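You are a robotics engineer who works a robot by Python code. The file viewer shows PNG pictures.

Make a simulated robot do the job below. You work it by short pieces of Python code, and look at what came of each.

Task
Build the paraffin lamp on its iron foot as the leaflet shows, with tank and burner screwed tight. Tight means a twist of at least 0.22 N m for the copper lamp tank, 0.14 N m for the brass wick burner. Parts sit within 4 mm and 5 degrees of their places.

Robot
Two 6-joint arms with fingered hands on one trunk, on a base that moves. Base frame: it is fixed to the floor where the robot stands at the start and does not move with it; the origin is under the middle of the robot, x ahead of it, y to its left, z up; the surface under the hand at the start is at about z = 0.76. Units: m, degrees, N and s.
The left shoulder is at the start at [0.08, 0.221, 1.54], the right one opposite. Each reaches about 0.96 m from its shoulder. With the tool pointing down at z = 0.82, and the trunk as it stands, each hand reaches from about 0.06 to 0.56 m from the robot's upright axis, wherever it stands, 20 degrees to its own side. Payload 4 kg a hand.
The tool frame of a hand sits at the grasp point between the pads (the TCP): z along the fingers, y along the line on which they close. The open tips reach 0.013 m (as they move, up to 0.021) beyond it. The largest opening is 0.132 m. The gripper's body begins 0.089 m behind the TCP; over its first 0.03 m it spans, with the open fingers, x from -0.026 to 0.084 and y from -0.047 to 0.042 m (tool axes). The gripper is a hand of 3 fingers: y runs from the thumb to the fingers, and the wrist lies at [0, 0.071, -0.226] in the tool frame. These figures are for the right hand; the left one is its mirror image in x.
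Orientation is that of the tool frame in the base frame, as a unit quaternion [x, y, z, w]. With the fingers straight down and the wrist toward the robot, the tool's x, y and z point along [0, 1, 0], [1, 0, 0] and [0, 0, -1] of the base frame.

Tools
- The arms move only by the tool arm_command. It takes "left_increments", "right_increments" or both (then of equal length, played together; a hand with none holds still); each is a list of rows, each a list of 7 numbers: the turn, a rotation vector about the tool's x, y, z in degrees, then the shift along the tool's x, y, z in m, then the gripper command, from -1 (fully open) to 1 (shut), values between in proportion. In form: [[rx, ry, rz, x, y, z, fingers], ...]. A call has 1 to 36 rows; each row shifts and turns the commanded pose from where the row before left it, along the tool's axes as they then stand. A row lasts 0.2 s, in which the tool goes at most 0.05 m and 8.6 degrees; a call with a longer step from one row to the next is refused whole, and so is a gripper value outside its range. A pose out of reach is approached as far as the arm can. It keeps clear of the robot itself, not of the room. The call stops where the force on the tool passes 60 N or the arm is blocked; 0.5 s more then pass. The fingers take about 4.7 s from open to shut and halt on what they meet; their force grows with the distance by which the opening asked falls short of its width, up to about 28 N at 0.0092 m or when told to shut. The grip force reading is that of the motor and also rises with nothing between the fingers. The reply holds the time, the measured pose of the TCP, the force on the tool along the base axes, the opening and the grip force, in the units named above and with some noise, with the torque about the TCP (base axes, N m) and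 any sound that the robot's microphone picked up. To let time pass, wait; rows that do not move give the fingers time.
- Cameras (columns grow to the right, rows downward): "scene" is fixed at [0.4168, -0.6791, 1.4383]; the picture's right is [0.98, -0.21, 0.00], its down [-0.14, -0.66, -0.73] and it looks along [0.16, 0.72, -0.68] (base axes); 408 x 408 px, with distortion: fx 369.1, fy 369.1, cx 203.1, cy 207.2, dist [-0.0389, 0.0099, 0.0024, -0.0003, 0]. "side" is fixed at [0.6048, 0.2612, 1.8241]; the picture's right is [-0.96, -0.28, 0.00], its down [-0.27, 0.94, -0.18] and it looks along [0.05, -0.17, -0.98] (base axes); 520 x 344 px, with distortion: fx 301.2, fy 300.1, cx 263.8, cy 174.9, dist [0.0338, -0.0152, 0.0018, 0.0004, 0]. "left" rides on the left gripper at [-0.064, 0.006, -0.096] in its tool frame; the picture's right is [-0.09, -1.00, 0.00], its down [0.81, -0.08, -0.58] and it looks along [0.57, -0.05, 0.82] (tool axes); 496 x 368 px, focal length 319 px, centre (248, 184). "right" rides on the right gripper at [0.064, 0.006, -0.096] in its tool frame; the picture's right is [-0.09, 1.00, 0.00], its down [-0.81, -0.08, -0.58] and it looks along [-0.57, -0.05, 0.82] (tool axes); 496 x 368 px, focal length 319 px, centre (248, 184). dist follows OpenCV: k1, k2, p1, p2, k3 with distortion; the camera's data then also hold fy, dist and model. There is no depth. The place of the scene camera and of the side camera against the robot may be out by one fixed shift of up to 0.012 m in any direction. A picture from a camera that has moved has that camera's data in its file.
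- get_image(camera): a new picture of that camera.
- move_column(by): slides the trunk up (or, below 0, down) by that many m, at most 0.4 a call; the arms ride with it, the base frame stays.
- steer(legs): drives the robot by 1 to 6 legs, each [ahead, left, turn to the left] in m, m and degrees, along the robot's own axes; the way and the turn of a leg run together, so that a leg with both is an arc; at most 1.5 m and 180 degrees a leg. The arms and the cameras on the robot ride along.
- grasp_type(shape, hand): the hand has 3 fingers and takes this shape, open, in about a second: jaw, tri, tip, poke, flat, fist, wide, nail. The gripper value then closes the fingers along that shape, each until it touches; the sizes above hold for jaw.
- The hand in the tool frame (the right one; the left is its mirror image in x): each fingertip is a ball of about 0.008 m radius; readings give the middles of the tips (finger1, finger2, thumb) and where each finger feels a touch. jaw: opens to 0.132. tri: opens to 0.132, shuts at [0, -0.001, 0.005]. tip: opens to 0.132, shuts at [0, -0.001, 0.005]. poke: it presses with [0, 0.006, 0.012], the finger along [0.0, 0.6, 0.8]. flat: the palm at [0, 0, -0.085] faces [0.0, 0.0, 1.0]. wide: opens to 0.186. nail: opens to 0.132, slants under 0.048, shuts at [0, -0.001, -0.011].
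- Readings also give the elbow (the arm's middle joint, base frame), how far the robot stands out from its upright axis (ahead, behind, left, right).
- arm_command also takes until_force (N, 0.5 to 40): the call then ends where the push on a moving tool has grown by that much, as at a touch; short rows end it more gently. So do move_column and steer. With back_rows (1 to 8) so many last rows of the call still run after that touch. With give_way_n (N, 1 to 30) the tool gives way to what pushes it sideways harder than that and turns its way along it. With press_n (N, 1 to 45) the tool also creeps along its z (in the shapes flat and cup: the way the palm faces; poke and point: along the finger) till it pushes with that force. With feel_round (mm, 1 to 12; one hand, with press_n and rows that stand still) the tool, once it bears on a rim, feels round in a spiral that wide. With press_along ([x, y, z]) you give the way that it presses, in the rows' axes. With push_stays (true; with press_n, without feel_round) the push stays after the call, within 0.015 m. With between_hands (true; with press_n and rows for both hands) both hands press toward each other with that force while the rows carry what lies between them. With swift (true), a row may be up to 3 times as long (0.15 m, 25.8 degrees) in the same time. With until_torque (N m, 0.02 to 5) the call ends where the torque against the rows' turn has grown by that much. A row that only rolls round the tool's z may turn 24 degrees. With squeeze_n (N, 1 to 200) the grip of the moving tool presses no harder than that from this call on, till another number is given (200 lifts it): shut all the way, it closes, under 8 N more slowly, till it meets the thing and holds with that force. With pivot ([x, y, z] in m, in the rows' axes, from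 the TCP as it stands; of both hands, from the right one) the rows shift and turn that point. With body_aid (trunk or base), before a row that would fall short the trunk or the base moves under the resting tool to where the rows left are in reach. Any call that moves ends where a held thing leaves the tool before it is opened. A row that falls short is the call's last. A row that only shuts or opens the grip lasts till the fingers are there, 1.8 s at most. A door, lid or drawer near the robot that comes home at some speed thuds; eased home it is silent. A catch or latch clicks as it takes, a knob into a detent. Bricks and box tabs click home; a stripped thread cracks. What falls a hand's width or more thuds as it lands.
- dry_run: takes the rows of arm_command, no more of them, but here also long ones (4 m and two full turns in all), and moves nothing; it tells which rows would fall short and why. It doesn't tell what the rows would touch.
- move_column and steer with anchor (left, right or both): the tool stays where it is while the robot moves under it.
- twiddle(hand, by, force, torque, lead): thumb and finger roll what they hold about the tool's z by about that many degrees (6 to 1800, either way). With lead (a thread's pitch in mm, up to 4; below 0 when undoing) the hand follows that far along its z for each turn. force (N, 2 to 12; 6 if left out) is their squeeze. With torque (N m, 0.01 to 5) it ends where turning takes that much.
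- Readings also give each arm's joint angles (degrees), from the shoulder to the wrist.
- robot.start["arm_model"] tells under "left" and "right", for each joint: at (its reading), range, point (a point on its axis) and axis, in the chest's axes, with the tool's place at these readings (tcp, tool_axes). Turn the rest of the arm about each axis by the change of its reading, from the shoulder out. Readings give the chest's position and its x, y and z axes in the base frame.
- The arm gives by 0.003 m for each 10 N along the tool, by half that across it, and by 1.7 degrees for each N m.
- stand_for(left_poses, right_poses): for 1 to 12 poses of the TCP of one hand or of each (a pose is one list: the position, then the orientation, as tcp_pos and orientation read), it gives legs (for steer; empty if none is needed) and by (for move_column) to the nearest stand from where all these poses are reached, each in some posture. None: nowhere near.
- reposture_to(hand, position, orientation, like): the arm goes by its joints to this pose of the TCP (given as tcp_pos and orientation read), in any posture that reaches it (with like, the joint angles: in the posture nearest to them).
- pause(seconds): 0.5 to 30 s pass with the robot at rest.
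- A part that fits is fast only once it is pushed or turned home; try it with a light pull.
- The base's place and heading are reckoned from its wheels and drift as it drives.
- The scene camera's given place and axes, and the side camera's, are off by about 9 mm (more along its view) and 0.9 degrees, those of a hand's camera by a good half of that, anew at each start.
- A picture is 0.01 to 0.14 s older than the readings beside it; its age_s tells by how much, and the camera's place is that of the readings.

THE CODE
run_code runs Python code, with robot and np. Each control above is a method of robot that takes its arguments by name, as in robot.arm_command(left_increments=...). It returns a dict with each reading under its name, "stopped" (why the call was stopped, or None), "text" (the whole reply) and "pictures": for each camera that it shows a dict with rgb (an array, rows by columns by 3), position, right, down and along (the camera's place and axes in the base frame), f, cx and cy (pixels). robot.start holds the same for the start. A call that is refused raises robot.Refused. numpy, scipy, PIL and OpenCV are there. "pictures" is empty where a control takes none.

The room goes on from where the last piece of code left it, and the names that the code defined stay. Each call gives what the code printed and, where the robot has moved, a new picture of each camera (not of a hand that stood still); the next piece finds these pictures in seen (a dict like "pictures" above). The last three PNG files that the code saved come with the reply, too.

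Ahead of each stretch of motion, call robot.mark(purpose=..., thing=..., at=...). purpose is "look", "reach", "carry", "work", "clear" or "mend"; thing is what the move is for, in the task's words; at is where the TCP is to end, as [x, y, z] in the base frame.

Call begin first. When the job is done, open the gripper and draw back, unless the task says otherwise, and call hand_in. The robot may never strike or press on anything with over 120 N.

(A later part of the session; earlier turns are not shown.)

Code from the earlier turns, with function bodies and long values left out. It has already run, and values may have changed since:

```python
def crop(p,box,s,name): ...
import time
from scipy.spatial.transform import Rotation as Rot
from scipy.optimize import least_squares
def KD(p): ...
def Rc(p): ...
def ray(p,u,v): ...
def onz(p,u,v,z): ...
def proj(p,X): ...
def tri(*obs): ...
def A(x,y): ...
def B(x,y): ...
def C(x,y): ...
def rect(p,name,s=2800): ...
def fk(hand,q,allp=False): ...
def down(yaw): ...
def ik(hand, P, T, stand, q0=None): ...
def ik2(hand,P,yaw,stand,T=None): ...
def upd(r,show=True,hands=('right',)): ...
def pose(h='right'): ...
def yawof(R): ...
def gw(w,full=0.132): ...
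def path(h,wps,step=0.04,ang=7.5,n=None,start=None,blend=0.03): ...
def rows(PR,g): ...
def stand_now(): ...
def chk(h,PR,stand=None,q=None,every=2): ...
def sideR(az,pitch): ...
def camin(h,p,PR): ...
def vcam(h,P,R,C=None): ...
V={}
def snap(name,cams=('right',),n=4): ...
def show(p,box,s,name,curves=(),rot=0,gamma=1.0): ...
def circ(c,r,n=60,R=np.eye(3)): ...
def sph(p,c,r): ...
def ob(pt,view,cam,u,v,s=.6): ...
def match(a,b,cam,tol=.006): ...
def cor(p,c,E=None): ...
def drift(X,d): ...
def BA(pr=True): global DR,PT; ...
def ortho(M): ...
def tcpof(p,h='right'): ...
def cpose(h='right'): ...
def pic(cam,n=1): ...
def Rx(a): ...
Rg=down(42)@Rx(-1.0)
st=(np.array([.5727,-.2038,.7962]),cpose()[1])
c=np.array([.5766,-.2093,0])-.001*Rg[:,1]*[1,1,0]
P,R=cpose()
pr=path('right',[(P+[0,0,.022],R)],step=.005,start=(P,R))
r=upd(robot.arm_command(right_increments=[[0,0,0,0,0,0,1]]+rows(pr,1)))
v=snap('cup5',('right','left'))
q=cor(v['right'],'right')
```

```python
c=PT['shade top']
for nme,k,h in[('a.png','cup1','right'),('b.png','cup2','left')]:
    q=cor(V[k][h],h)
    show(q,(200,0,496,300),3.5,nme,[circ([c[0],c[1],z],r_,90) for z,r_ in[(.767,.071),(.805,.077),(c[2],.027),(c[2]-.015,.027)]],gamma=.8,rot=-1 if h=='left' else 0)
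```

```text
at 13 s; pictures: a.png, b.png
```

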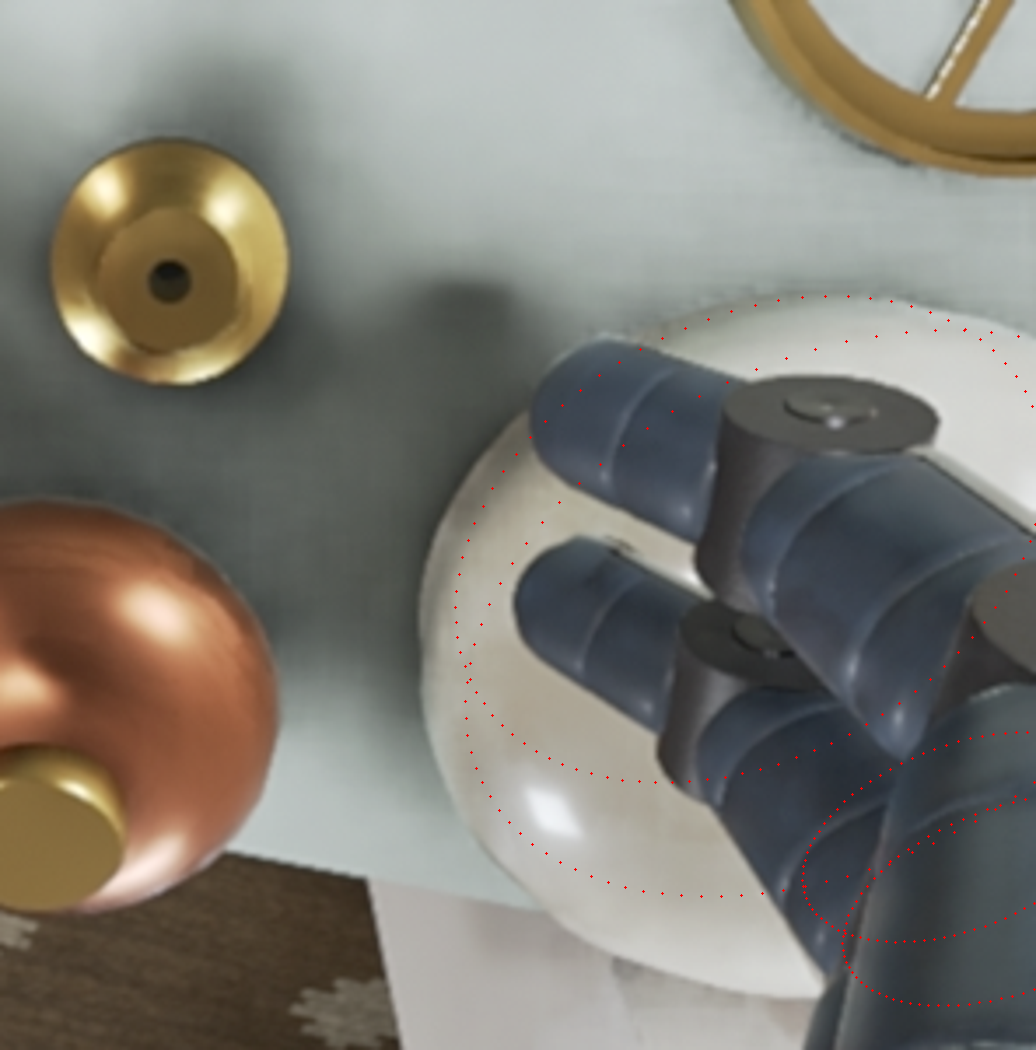

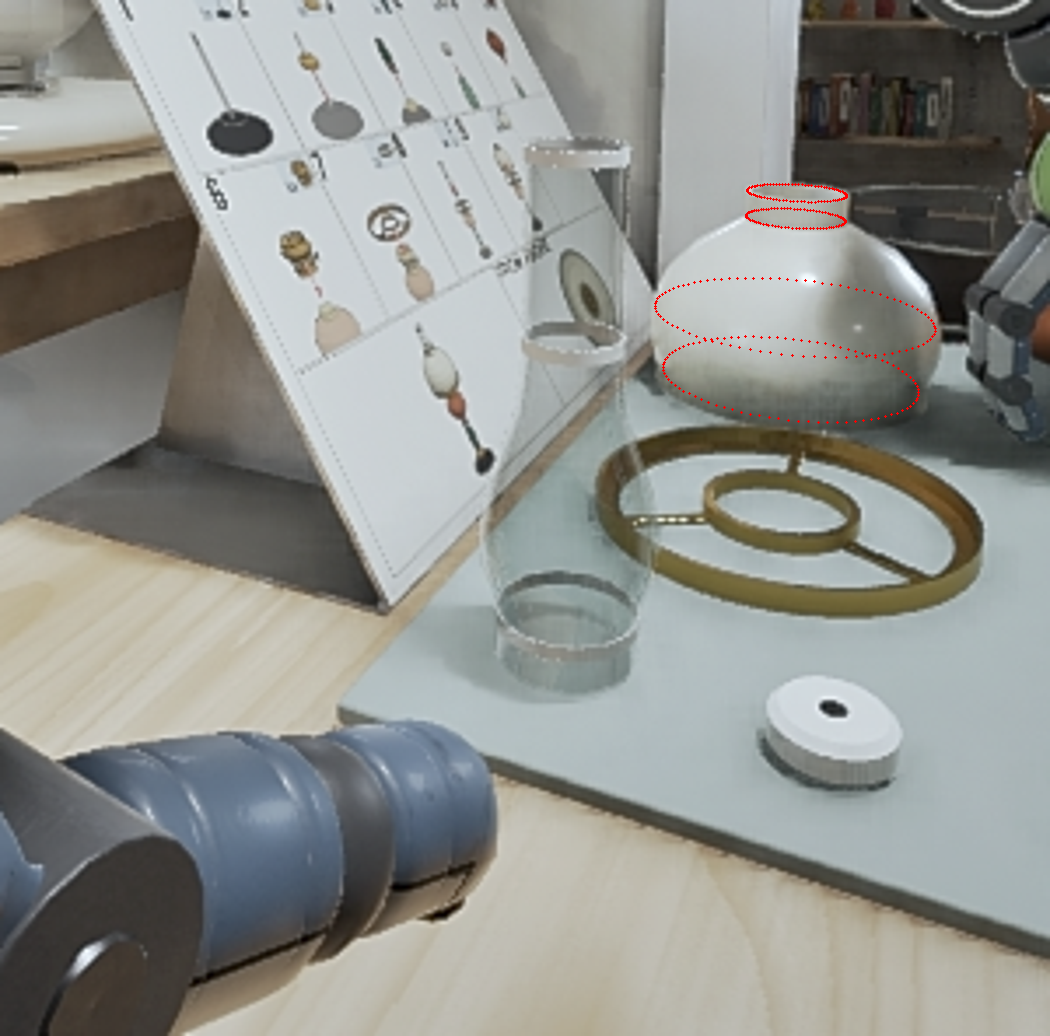

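```python
robot.mark(purpose='mend',thing='brass cup',at=[.576,-.209,.775])
r=upd(robot.grasp_type(shape='nail',hand='right'))
r=upd(robot.arm_command(right_increments=[[0,0,0,0,0,0,gw(.056)]]))
time.sleep(1)
v=snap('cup6',('right','left'));print(tcpof(v['right'])[0])
q=cor(v['right'],'right');show(q,(60,30,460,290),3.2,'a.png',[circ(PT['cup hole'],.0045),circ(PT['cup hole']-[0,0,.009],.025)],gamma=.6)
show(v['left'],(240,0,380,90),8,'b.png',rot=-1,gamma=.7)
```

```text
stopped: None clock 14.2
right [ 0.5754 -0.2094  0.7995] yaw 42.1 z [ 0.016  0.006 -1.   ] F [-0.2, 0.6, 0.5] M [-0.04, 0.0, 0.01] w 0.1319 gf 0.2
  tips [[0.0119, 0.0682, 0.0082], [-0.012, 0.0691, 0.0085], [-0.0006, -0.0713, 0.0057]] q [-6.0, 28.9, 0.0, 51.2, -23.7, -111.3, -38.4]
stopped: None clock 16.2
right [ 0.5754 -0.2094  0.7995] yaw 42.1 z [ 0.016  0.006 -1.   ] F [0.0, -0.1, -0.5] M [0.01, 0.03, -0.02] w 0.057 gf 0.1
  tips [[0.012, 0.035, -0.0047], [-0.0122, 0.0352, -0.005], [0.0001, -0.0366, -0.006]] q [-6.0, 28.9, 0.0, 51.2, -23.7, -111.3, -38.4]
  extra {'left_mean force': [0.12, 0.12, -0.09], 'right_mean force': [0.09, 0.11, 0.09], "right joints allow a turn about the tool's z of": [20.0, -130.0]}
[ 0.5766 -0.208   0.8007]
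at 16 s; pictures: scene, right, side, a.png, b.png
```

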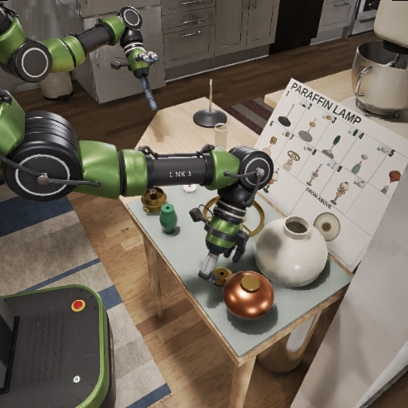

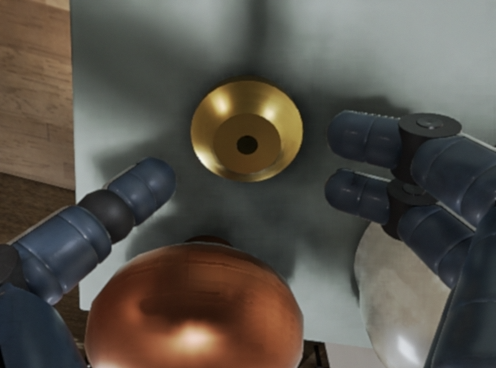

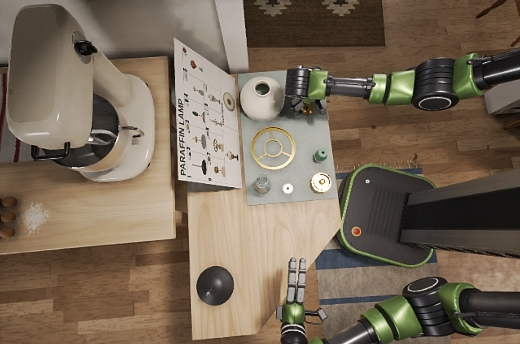

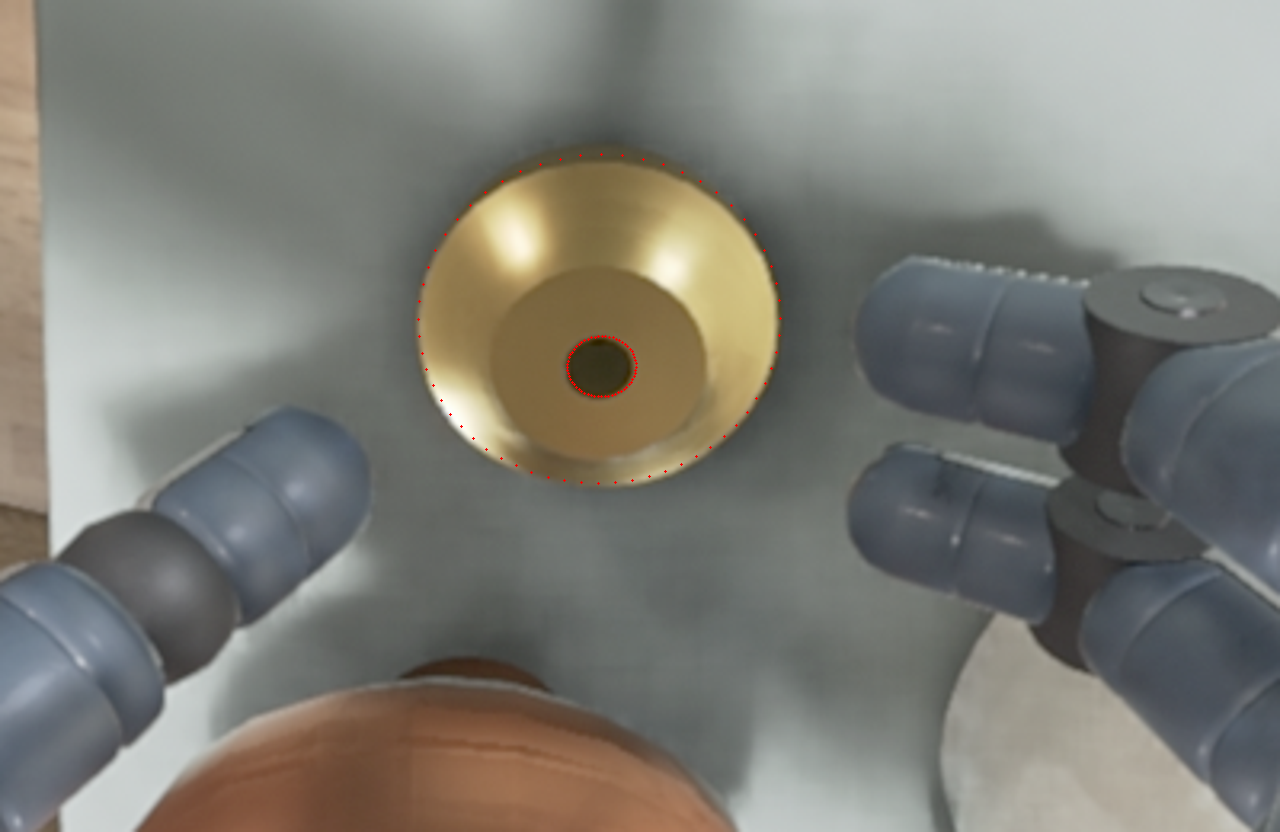

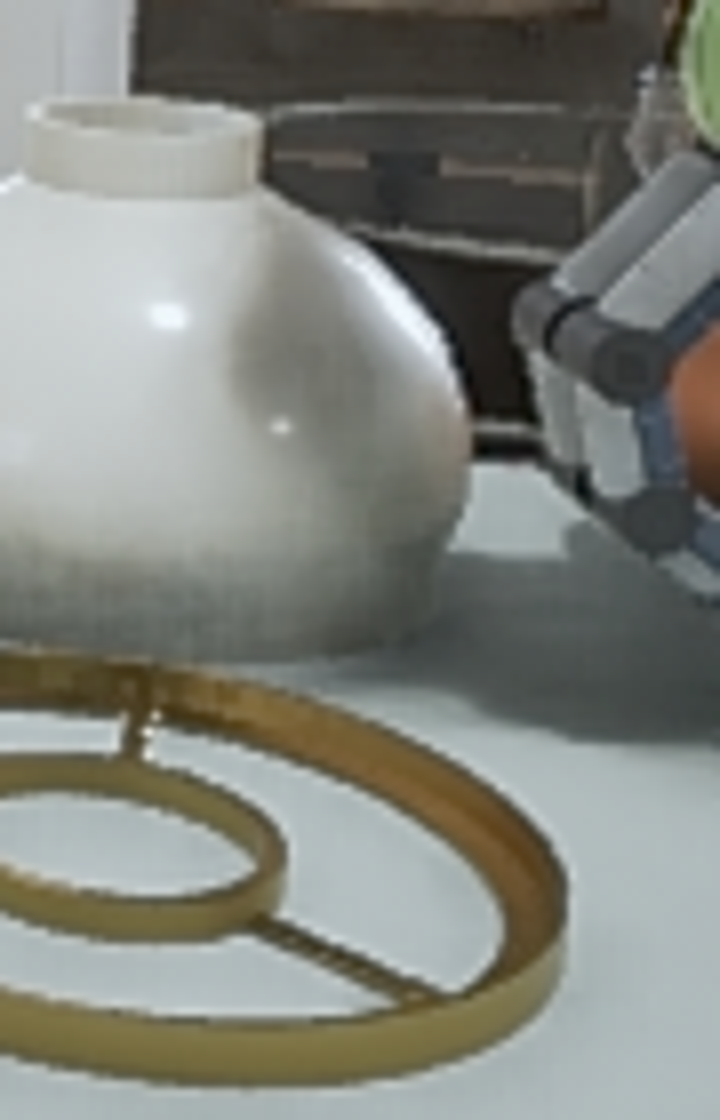

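```python
P,R=cpose(); P=(P+pose()[0])/2
c=np.array([.5763,-.2096,0])
pr=path('right',[(c+[0,0,.779],R)],step=.005,n=4,start=(P,R))
rw=rows(pr,gw(.056))+[[0,0,0,0,0,.0015,gw(.056)]]*8
r=upd(robot.arm_command(right_increments=rw,until_force=2.5))
r=upd(robot.arm_command(right_increments=[[0,0,0,0,0,0,1]]*4,squeeze_n=6,press_n=3))
v=snap('cup7',('right',));print(tcpof(v['right'])[0])
q=cor(v['right'],'right');show(q,(120,50,400,250),4,'a.png',[circ(PT['cup hole'],.0045),circ(PT['cup hole']-[0,0,.009],.025)],gamma=.6)
```

```text
stopped: stopped in row 11 (right hand): the force on the tool changed by as much as was asked; the commanded pose now lies on the row's line, as far along as the tool got clock 19.1
right [ 0.5758 -0.2104  0.7723] yaw 42.1 z [ 0.013  0.005 -1.   ] F [0.6, 0.3, 0.5] M [-0.03, 0.03, 0.02] w 0.0559 gf 0.0
  tips [[0.0125, 0.0359, -0.0058], [-0.0124, 0.0359, -0.0061], [-0.0004, -0.0377, -0.0069]] q [-5.9, 31.5, 0.0, 41.8, -23.0, -105.2, -35.7]
  extra {'right_touch': [None, None, [0.002, -0.0381, 0.0053]], "right joints allow a turn about the tool's z of": [210.0, -130.0], 'stopped in row 11 (right hand)': "the force on the tool changed by as much as was asked; the commanded pose now lies on the row's line, as far along as the tool got"}
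stopped: None clock 21.3
right [ 0.5761 -0.2093  0.7725] yaw 42.1 z [ 0.013  0.005 -1.   ] F [0.4, 0.5, 3.2] M [-0.02, 0.02, 0.0] w 0.0335 gf 5.7
  tips [[0.0116, 0.0255, -0.0103], [-0.012, 0.0251, -0.0115], [-0.0005, -0.0251, -0.0129]] q [-6.0, 31.6, 0.0, 41.7, -22.9, -105.0, -35.6]
  extra {'left_mean force': [-0.13, 0.04, 0.04], 'right_mean force': [0.65, 0.33, 2.22], 'right_touch': [[0.0075, 0.0205, -0.002], [-0.0085, 0.02, -0.0025], [-0.0006, -0.0223, -0.005]], "right joints allow a turn about the tool's z of": [210.0, -130.0]}
[ 0.5764 -0.2092  0.7717]
at 21 s; pictures: scene, right, side, a.png
```

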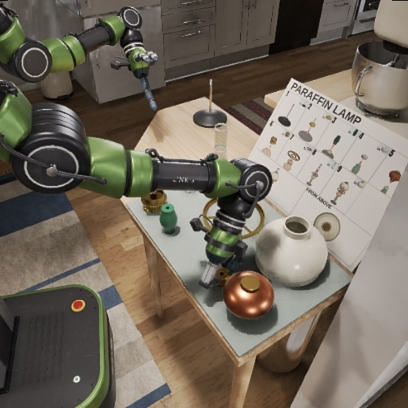

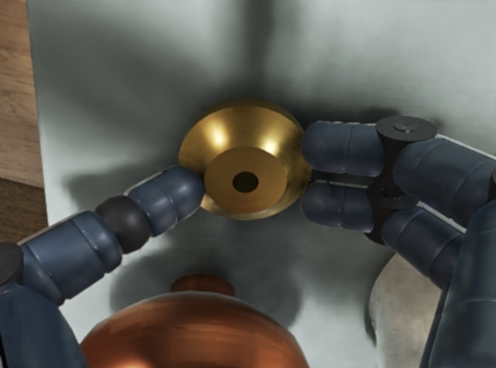

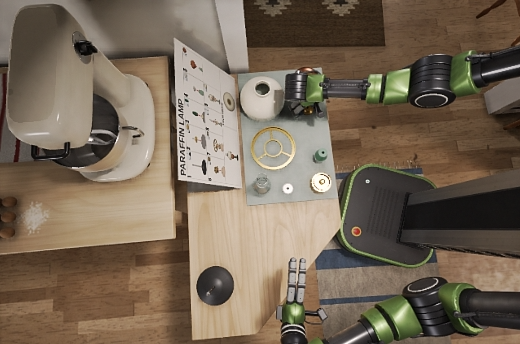

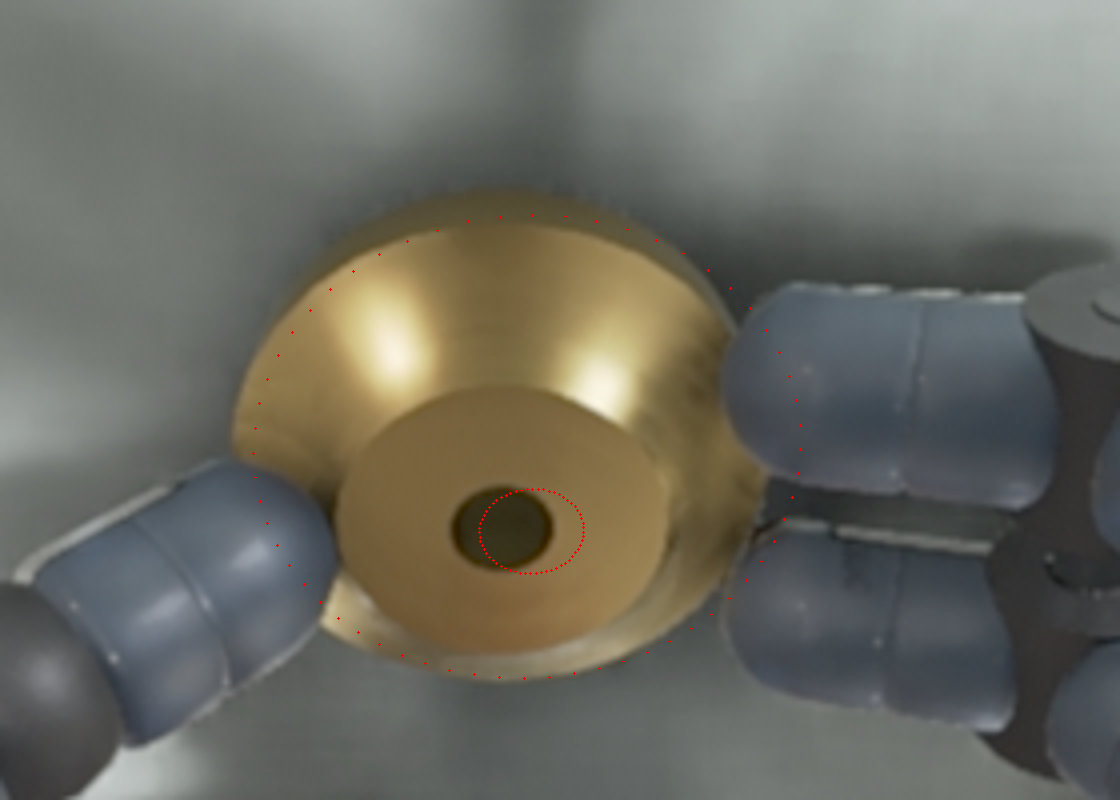

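```python
g=gw(.046)
rw=[[0,0,0,0,0,0,g],[0,0,0,0,-.002,0,g],[0,0,0,0,-.0015,.001,g]]
r=upd(robot.arm_command(right_increments=rw))
r=upd(robot.arm_command(right_increments=[[0,0,0,0,0,0,g]]*6,press_n=3))
v=snap('cup8',('right',));print(tcpof(v['right'])[0])
q=cor(v['right'],'right');show(q,(120,50,400,250),4,'a.png',[],gamma=.6)
```

```text
stopped: None clock 23.0
right [ 0.5746 -0.2128  0.7709] yaw 42.1 z [ 0.016  0.006 -1.   ] F [0.3, -0.6, -0.5] M [-0.03, 0.01, 0.0] w 0.0457 gf 0.2
  tips [[0.0125, 0.0303, -0.0112], [-0.0112, 0.0303, -0.0113], [0.0003, -0.0317, -0.0121]] q [-5.6, 31.0, 0.0, 42.3, -23.0, -104.9, -35.9]
  extra {"right joints allow a turn about the tool's z of": [210.0, -130.0]}
stopped: None clock 24.3
right [ 0.5737 -0.2116  0.7673] yaw 42.1 z [ 0.015  0.004 -1.   ] F [0.4, 0.5, 2.8] M [-0.02, 0.07, 0.0] w 0.046 gf 0.1
  tips [[0.0125, 0.0303, -0.0112], [-0.0112, 0.0303, -0.0113], [0.0003, -0.0317, -0.0121]] q [-5.7, 31.6, 0.0, 40.8, -22.9, -104.1, -35.4]
  extra {'left_mean force': [0.03, 0.17, 0.0], 'right_mean force': [-0.01, 0.07, 0.77], 'right_touch': [[0.0105, 0.0249, -0.0088], None, [0.0024, -0.0329, -0.001]], "right joints allow a turn about the tool's z of": [210.0, -130.0]}
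[ 0.5745 -0.2126  0.7668]
at 24 s; pictures: scene, right, side, a.png
```

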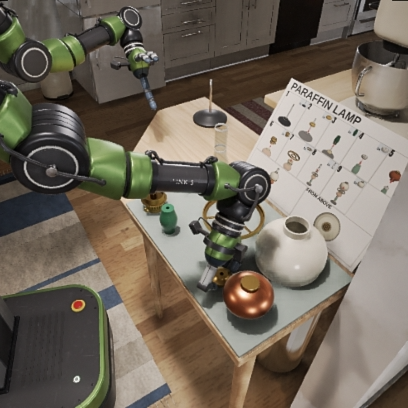

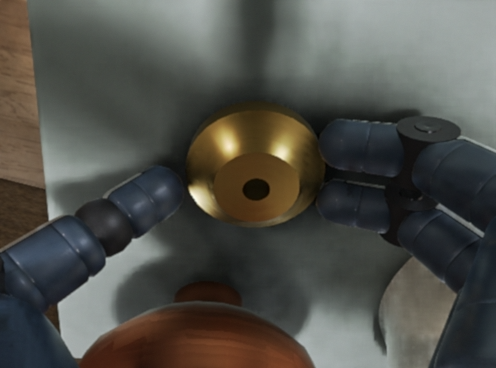

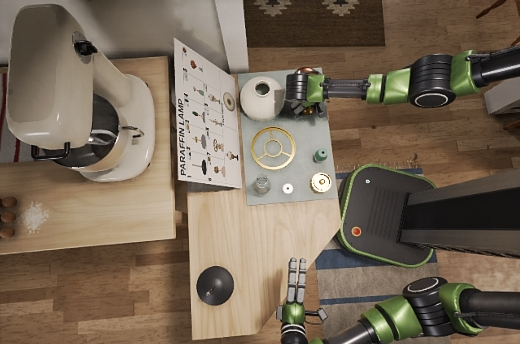

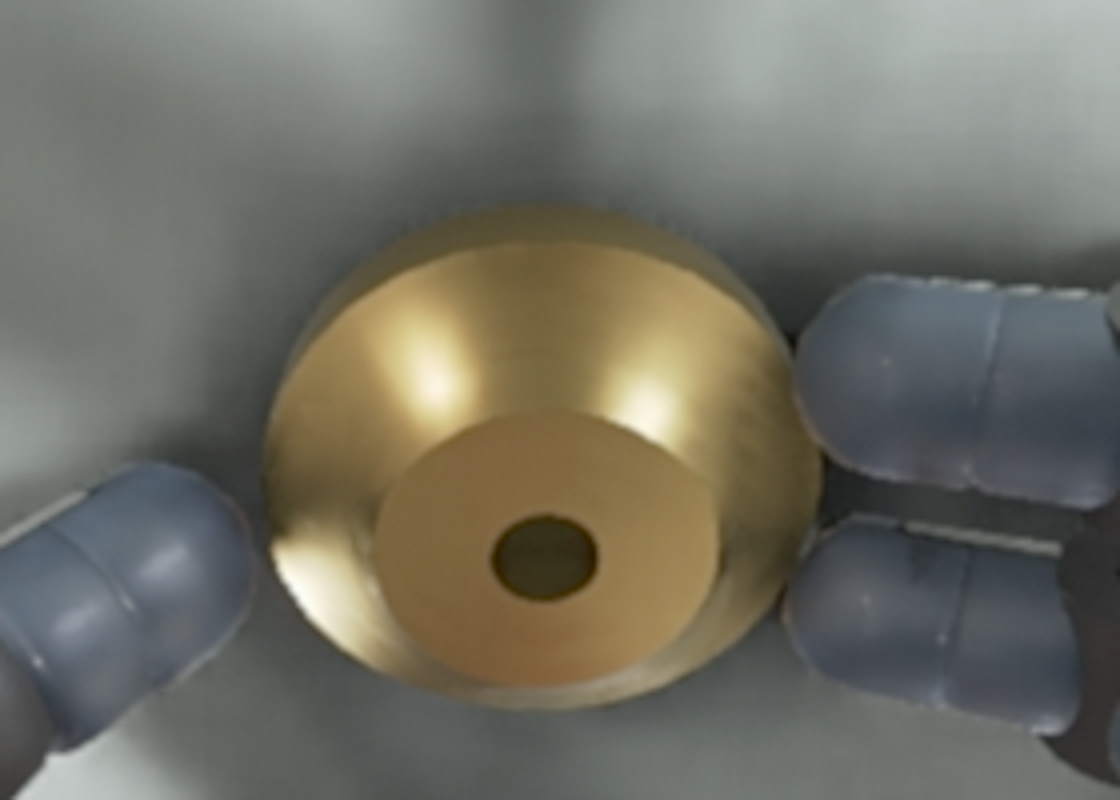

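```python
r=upd(robot.arm_command(right_increments=[[0,0,0,0,0,0,1]]*3,squeeze_n=5,press_n=3))
v=snap('cup9',('right',));print(tcpof(v['right'])[0])
q=cor(v['right'],'right');show(q,(120,50,400,250),4,'a.png',[],gamma=.6)
```

```text
stopped: None clock 25.8
right [ 0.5736 -0.2119  0.7668] yaw 42.1 z [ 0.016  0.006 -1.   ] F [0.1, -0.9, 4.2] M [-0.03, 0.07, -0.03] w 0.0398 gf 5.2
  tips [[0.0117, 0.0291, -0.0107], [-0.0115, 0.027, -0.0108], [-0.0001, -0.0281, -0.0122]] q [-5.7, 31.7, 0.0, 40.5, -22.9, -104.0, -35.5]
  extra {'left_mean force': [0.15, 0.29, -0.08], 'right_mean force': [-0.35, -0.39, 2.85], 'right_touch': [[0.01, 0.023, -0.0092], [-0.0083, 0.023, -0.009], [0.001, -0.024, -0.0071]], "right joints allow a turn about the tool's z of": [210.0, -130.0]}
[ 0.5745 -0.2129  0.7663]
at 26 s; pictures: scene, right, side, a.png
```

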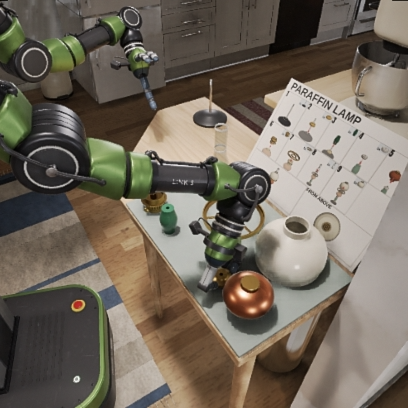

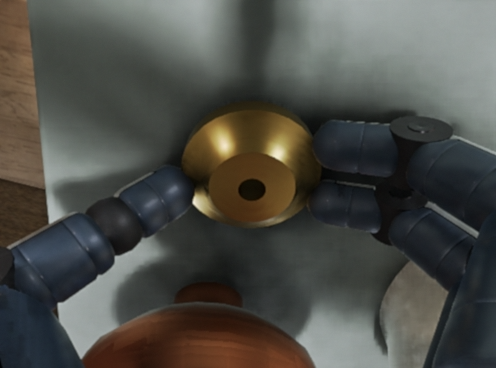

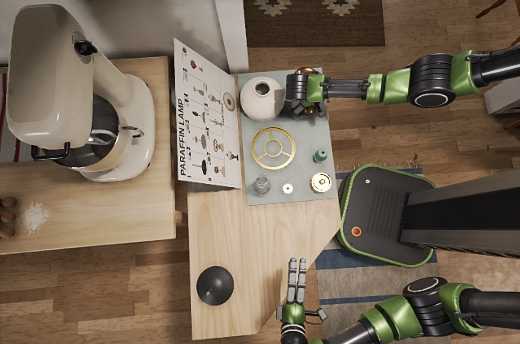

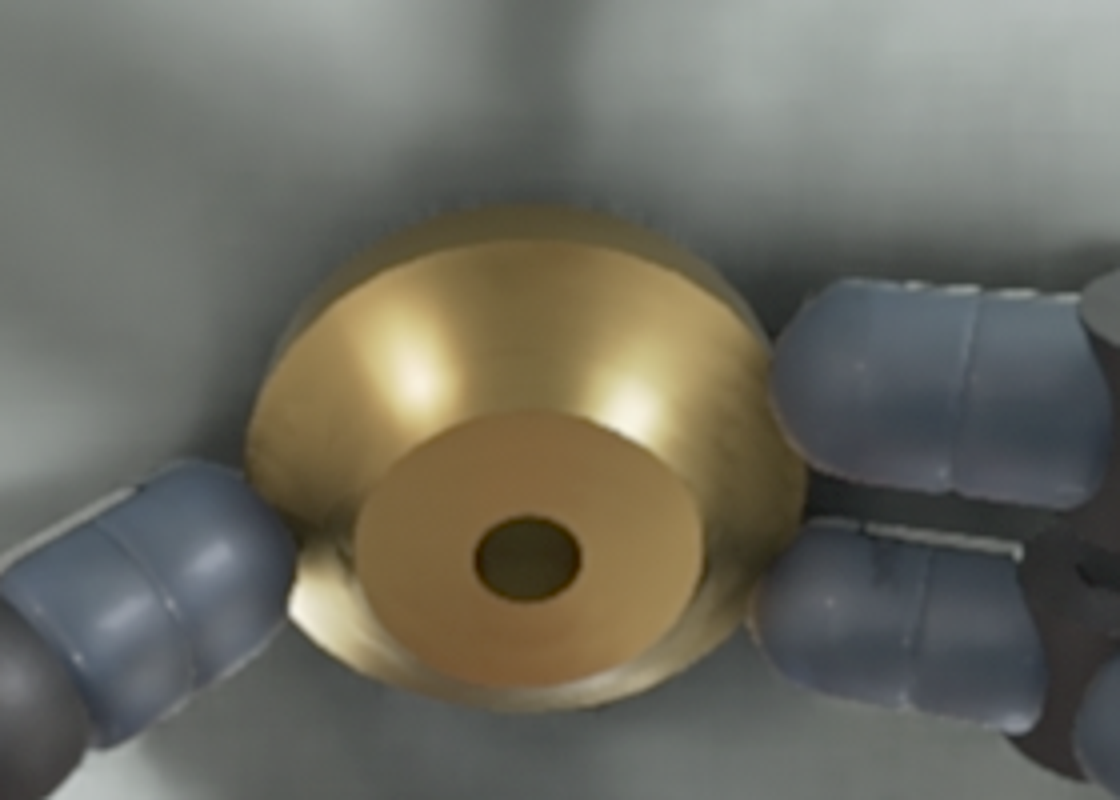

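```python
robot.mark(purpose='carry',thing='brass cup',at=[.709,.474,.93])
P,R=cpose()
pr=path('right',[(P+[0,0,.020],R)],n=4,start=(P,R))
r=upd(robot.arm_command(right_increments=rows(pr,1)))
v=snap('cup10',('right',));print(tcpof(v['right'])[0])
q=cor(v['right'],'right');show(q,(120,50,400,250),4,'a.png',[],gamma=.6)
```

```text
stopped: stopped in row 4 (right hand): the held thing left the tool; the commanded pose is now the measured one clock 26.8
right [ 0.5744 -0.2118  0.7846] yaw 42.1 z [ 0.016  0.006 -1.   ] F [-0.3, -0.2, -0.2] M [0.01, -0.02, 0.0] w 0.0297 gf 0.1
  tips [[0.0115, 0.0239, -0.0104], [-0.0118, 0.0217, -0.0109], [-0.0008, -0.0222, -0.0127]] q [-5.7, 29.5, 0.0, 47.4, -23.4, -108.3, -37.4]
  extra {"right joints allow a turn about the tool's z of": [210.0, -130.0], 'stopped in row 4 (right hand)': 'the held thing left the tool; the commanded pose is now the measured one'}
[ 0.5747 -0.2132  0.7845]
at 28 s; pictures: scene, right, side, a.png
```

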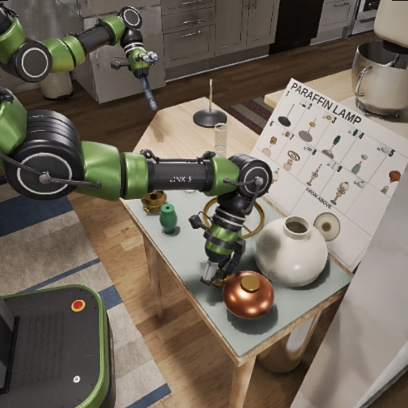

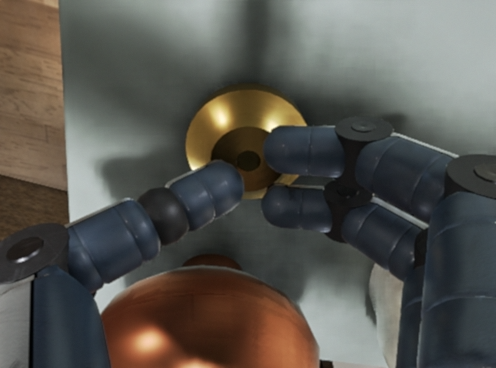

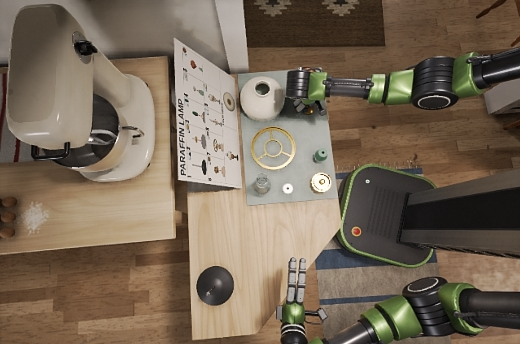

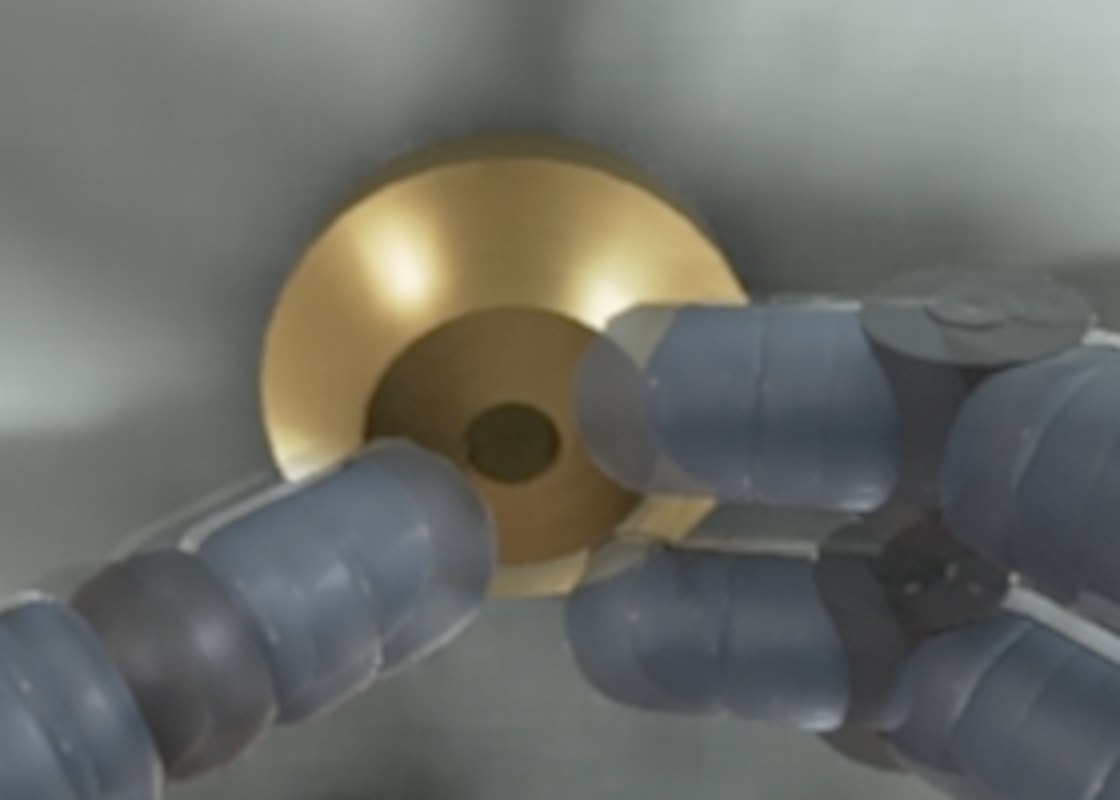

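```python
from scipy.ndimage import map_coordinates,gaussian_filter
def edgefit(q,X,N,w=.003,sig=.8,sign=0):
    # for 3D points X search along 3D directions N for the strongest colour edge; gives pixels
    im=gaussian_filter(q['rgb'].astype(float),(sig,sig,0)); t=np.linspace(-w,w,61); out=[];st=[]
    for x,n in zip(X,N):
        uv=proj(q,x+t[:,None]*n)
        c=np.array([map_coordinates(im[...,k],[uv[:,1]-.5,uv[:,0]-.5],order=1,mode='nearest') for k in range(3)]).T
        d=np.gradient(gaussian_filter(c,(2.5,0)),axis=0); g=np.linalg.norm(d,axis=1) if not sign else sign*d.sum(1)
        i=g.argmax(); out.append(uv[i]); st.append(g[i])
    return np.array(out),np.array(st)
def fitcirc(q,c,r,angs=None,w=.002,free='z',sign=0,it=2):
    a=np.radians(np.arange(0,360,10) if angs is None else np.array(angs)); N=np.c_[np.cos(a),np.sin(a),0*a]; c=np.array(c,float)
    for k in range(it):
        uv,_=edgefit(q,c+r*N,N,w,sign=sign); rs=[ray(q,*p) for p in uv]; o=rs[0][0]; D=np.array([d for _,d in rs])
        def f(x):
            z=x[2] if free=='z' else c[2]; rr=x[2] if free=='r' else r
            Y=o+D*((z-o[2])/D[:,2:]); return np.linalg.norm(Y[:,:2]-x[:2],axis=1)-rr
        s=least_squares(f,[c[0],c[1],c[2] if free=='z' else r],loss='cauchy',f_scale=.0003)
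        c[:2]=s.x[:2]
        if free=='z': c[2]=s.x[2]
        if free=='r': r=s.x[2]
    return c,round(r,5),round(float(np.median(abs(s.fun))),5)
for k in ['cup1','cup2','cup3','cup6','cup9','cup10']:
    q=cor(V[k]['right'],'right')
    a,b=PT['mat c1'].copy(),PT['mat c2'].copy();a[2]=b[2]=.7672
    X=a+np.linspace(.25,.38,12)[:,None]*(b-a); n=np.array([-.935,-.355,0])
    uv,_=edgefit(q,X,[n]*12,.012); E=np.array([onz(q,*p,.7672) for p in uv]); co=np.polyfit(E[:,1]+.235,E[:,0],1); print(k,co)
q=cor(V['cup9']['right'],'right'); c=onz(q,120+528/4,50+559/4,.7812)
print(fitcirc(q,c,.0045,free='r'),fitcirc(q,c,.015,free='r'))
c=fitcirc(q,c,.0045,free='r')[0]
show(q,(170,90,340,240),7,'a.png',[circ(c,.015),circ(c-[0,0,.009],.0248),circ(c-[0,0,.014],.0248)],gamma=.5)
v=snap('cup11',('right','side'));q=cor(v['right'],'right');print(onz(cor(V['cup10']['right'],'right'),120+513/4,50+443/4,.7812))
show(q,(0,0,496,368),2.5,'b.png',[],gamma=.6)
```

```text
cup1 [-0.3705  0.5017]
cup2 [-0.4869  0.5051]
cup3 [-0.3757  0.5056]
cup6 [-0.3792  0.5056]
cup9 [-0.376   0.5052]
cup10 [-0.3768  0.5052]
(array([ 0.5739, -0.2129,  0.7812]), np.float64(0.00453), 1e-05) (array([ 0.5739, -0.2128,  0.7812]), np.float64(0.01435), 7e-05)
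[ 0.5733 -0.2134  0.7812]
at 28 s; pictures: a.png, b.png
```

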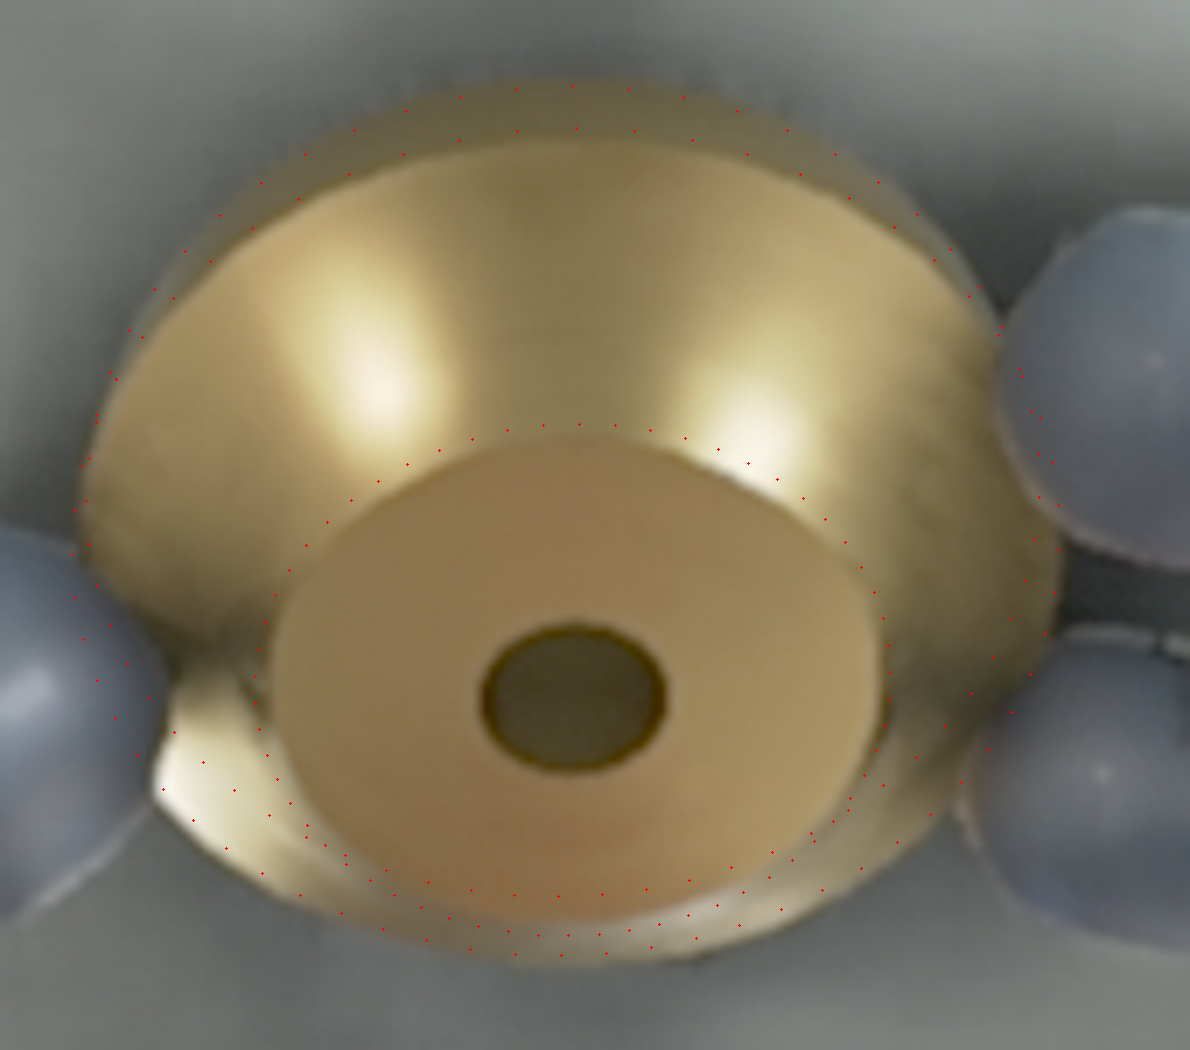

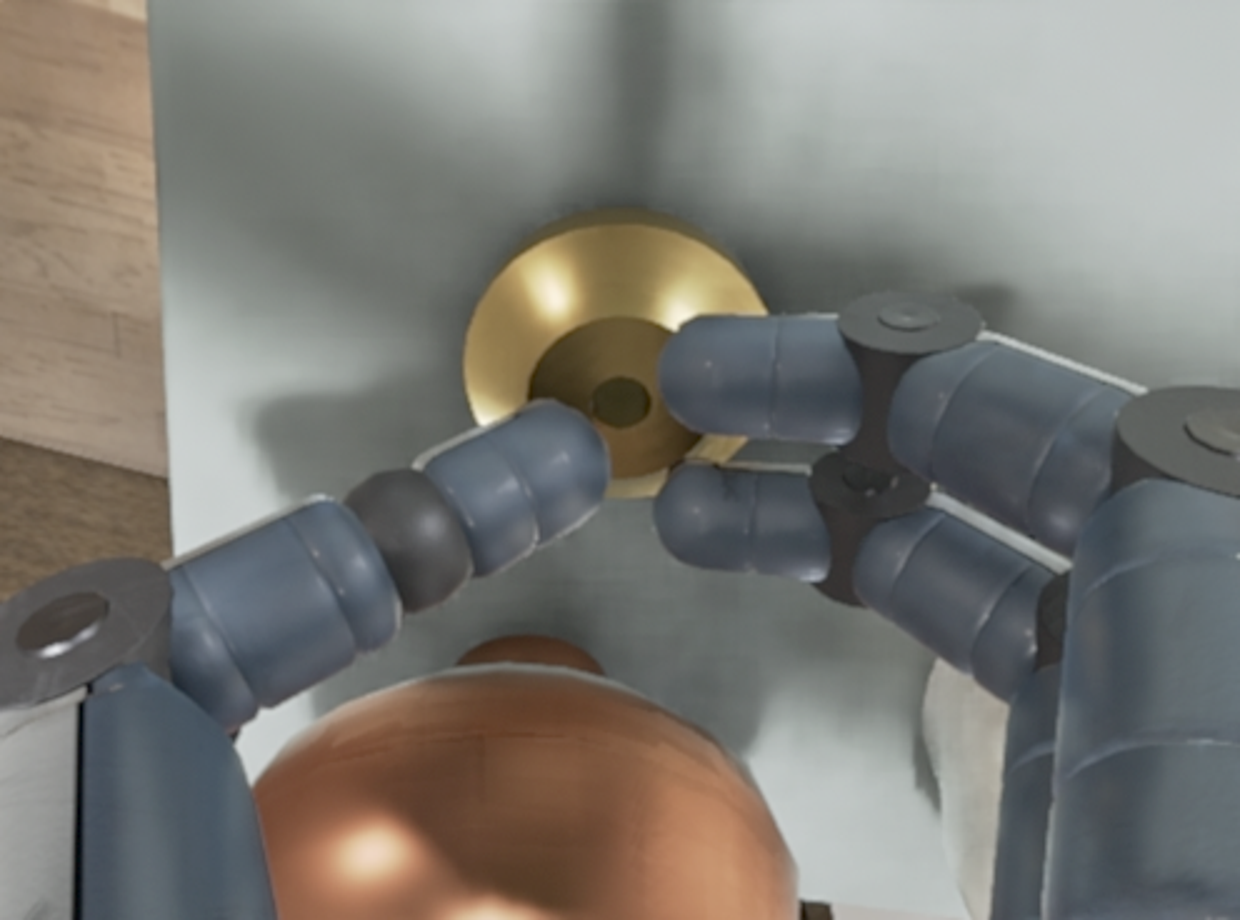

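```python
def mpose(h='right'):
    P,R=cpose(h);P2,R2=pose(h);return (P+P2)/2,ortho(R+R2)
robot.mark(purpose='mend',thing='brass cup',at=[.517,-.243,.783])
r=upd(robot.arm_command(right_increments=[[0,0,0,0,0,-.005,gw(.05)]]*3))
r=upd(robot.grasp_type(shape='jaw',hand='right'))
g=gw(.058);R28=down(28);c=np.array([.5735,-.2132,0])
P,R=mpose()
pr=path('right',[(c+[0,0,.792],R28),(c+[0,0,.7835],R28)],step=.003,ang=3,start=(P,R))
chk('right',pr,every=5)
r=upd(robot.arm_command(right_increments=[[0,0,0,0,0,0,g]]+rows(pr,g),until_force=3))
v=snap('cup12');q=cor(v['right'],'right');print(mpose()[0],fitcirc(q,c+[0,0,.7812],.0045,free='r'))
```

```text
stopped: None clock 28.7
right [ 0.5728 -0.213   0.7993] yaw 42.1 z [ 0.016  0.006 -1.   ] F [0.8, 0.5, 0.3] M [-0.02, -0.01, 0.0] w 0.0497 gf 0.1
  tips [[0.0117, 0.0332, -0.0094], [-0.0121, 0.0328, -0.0099], [-0.0001, -0.0335, -0.0112]] q [-5.6, 28.2, 0.0, 52.1, -23.9, -111.3, -38.8]
  extra {"right joints allow a turn about the tool's z of": [20.0, -130.0]}
stopped: None clock 29.6
right [ 0.5729 -0.2131  0.7995] yaw 42.1 z [ 0.016  0.006 -1.   ] F [0.2, -0.3, 0.9] M [-0.04, 0.0, 0.02] w 0.1315 gf 0.1
  tips [[0.0118, 0.073, 0.0057], [-0.0121, 0.0732, 0.0056], [0.0001, -0.0745, 0.0049]] q [-5.6, 28.3, 0.0, 52.0, -23.9, -111.3, -38.9]
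0 [ 0.573 -0.213  0.799] [  -6.   28.    0.   52.  -24. -112.  -39.] 0.0
5 [ 0.573 -0.213  0.793] [  -4.   32.    0.   45.  -17. -113.  -26.] 0.0
9 [ 0.574 -0.213  0.784] [  -4.   33.    0.   41.  -16. -111.  -24.] 0.0
stopped: None clock 33.7
right [ 0.5736 -0.2118  0.7841] yaw 27.9 z [-0.001  0.003 -1.   ] F [-0.6, -0.9, 0.9] M [-0.05, 0.0, -0.04] w 0.0585 gf 0.1
  tips [[0.0118, 0.0371, 0.005], [-0.0123, 0.0371, 0.0052], [-0.0001, -0.0382, 0.0038]] q [-4.2, 33.2, 0.0, 40.8, -15.9, -110.6, -24.4]
  extra {"right joints allow a turn about the tool's z of": [200.0, -140.0]}
[ 0.5738 -0.2128  0.7833] (array([ 0.5716, -0.2141,  0.7812]), np.float64(0.00449), 4e-05)
at 34 s; pictures: scene, right, side
```

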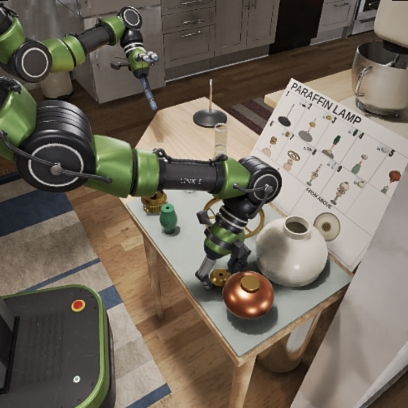

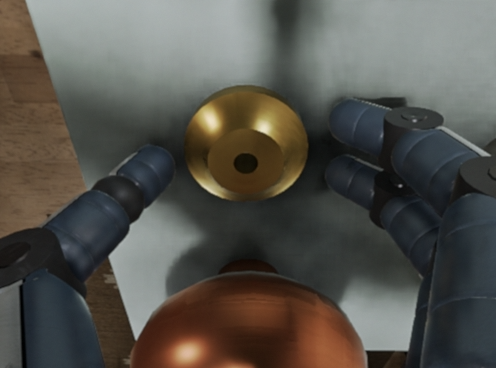

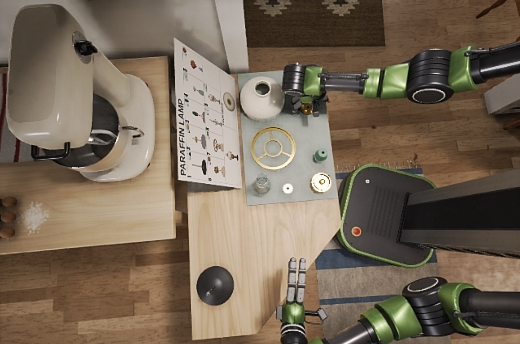

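```python
P,R=mpose()
pr=path('right',[([.5165,-.2435,.7825],R28)],step=.005,start=(P,R))
rw=rows(pr,g);d=robot.dry_run(right_increments=rw)['text'];print(d)
if 'short' not in d:
    r=upd(robot.arm_command(right_increments=rw,until_force=7))
    v=snap('cup13');q=cor(v['right'],'right');P,R=mpose();print(P,fitcirc(q,[*(P+.009*R[:,1])[:2],.7812],.0045,free='r',w=.003))
    show(q,(120,30,420,270),4,'a.png',[[[.5053-.3765*(y+.235),y,.7672] for y in np.arange(-.33,-.18,.003)]],gamma=.6)
```

```text
right hand would fall short: row 9, 11, 13 (row 9: joint 5 at its end (1 is at the shoulder); short by 0.006 m and 0.0 degrees; the last pose is in reach with the trunk moved by 0.05 m; with body_aid the robot looks for a place from which the rows are in reach)
right fingertips at the last pose, as now bent (base frame): [[0.543, -0.215, 0.777], [0.555, -0.236, 0.777], [0.483, -0.261, 0.779]]
at 34 s; pictures: scene, side
```

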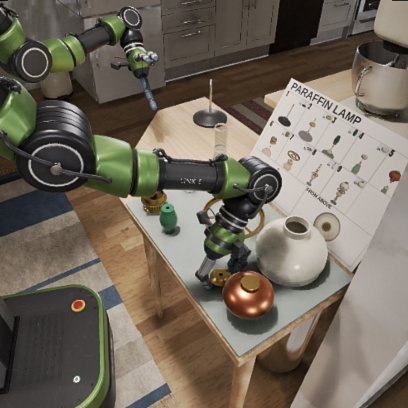

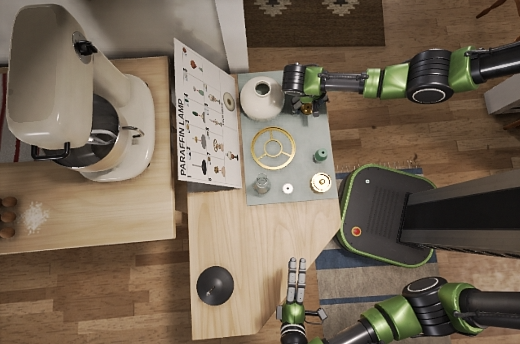

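```python
P,R=mpose();E=np.array([.5232,-.2400,0]);n=16
u=np.r_[0,np.cumsum(np.r_[.5,np.ones(7),np.ones(8)*.55])];u/=u[-1];L=np.linalg.norm(E[:2]-P[:2])
tl=np.interp(u*L,[0,.030,.036,.043,L],[0,0,.6,2.5,11.5])
Ps=P+u[:,None]*(E-P);zf=np.interp(u,[0,.15,.7,1],[P[2]-.005,.7777,.7778,.7788])
Ps[:,2]=zf-.037*np.sin(np.radians(tl))+.005*np.cos(np.radians(tl))
pr=(Ps,Rot.from_matrix([R]+[R28@Rx(-t) for t in tl[1:]]))
rw=rows(pr,g);d=robot.dry_run(right_increments=rw)['text'];print(d)
if 'short' not in d:
    r=upd(robot.arm_command(right_increments=rw,until_force=7))
    v=snap('cup13');q=cor(v['right'],'right');P,R=mpose();print(P,fitcirc(q,[*(P+.009*R[:,1])[:2],.7812],.0045,free='r',w=.003))
    show(q,(120,30,420,270),4,'a.png',[[[.5053-.3765*(y+.235),y,.7672] for y in np.arange(-.33,-.18,.003)]],gamma=.6)
```

```text
every row is in reach
right fingertips at the last pose, as now bent (base frame): [[0.551, -0.211, 0.779], [0.562, -0.232, 0.779], [0.491, -0.257, 0.765]]
stopped: None clock 37.4
right [ 0.5233 -0.2402  0.7769] yaw 28.0 z [ 0.177  0.091 -0.98 ] F [0.4, -0.5, -0.4] M [0.0, 0.01, 0.02] w 0.0583 gf 0.1
  tips [[0.0119, 0.0377, 0.0055], [-0.0123, 0.0371, 0.0052], [-0.0001, -0.0382, 0.0038]] q [0.9, 13.5, 0.0, 71.8, -14.3, -109.9, -30.7]
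  extra {"right joints allow a turn about the tool's z of": [210.0, -140.0]}
[ 0.5236 -0.2404  0.7765] (array([ 0.5337, -0.2362,  0.7812]), np.float64(0.00452), 1e-05)
at 37 s; pictures: scene, right, side, a.png
```

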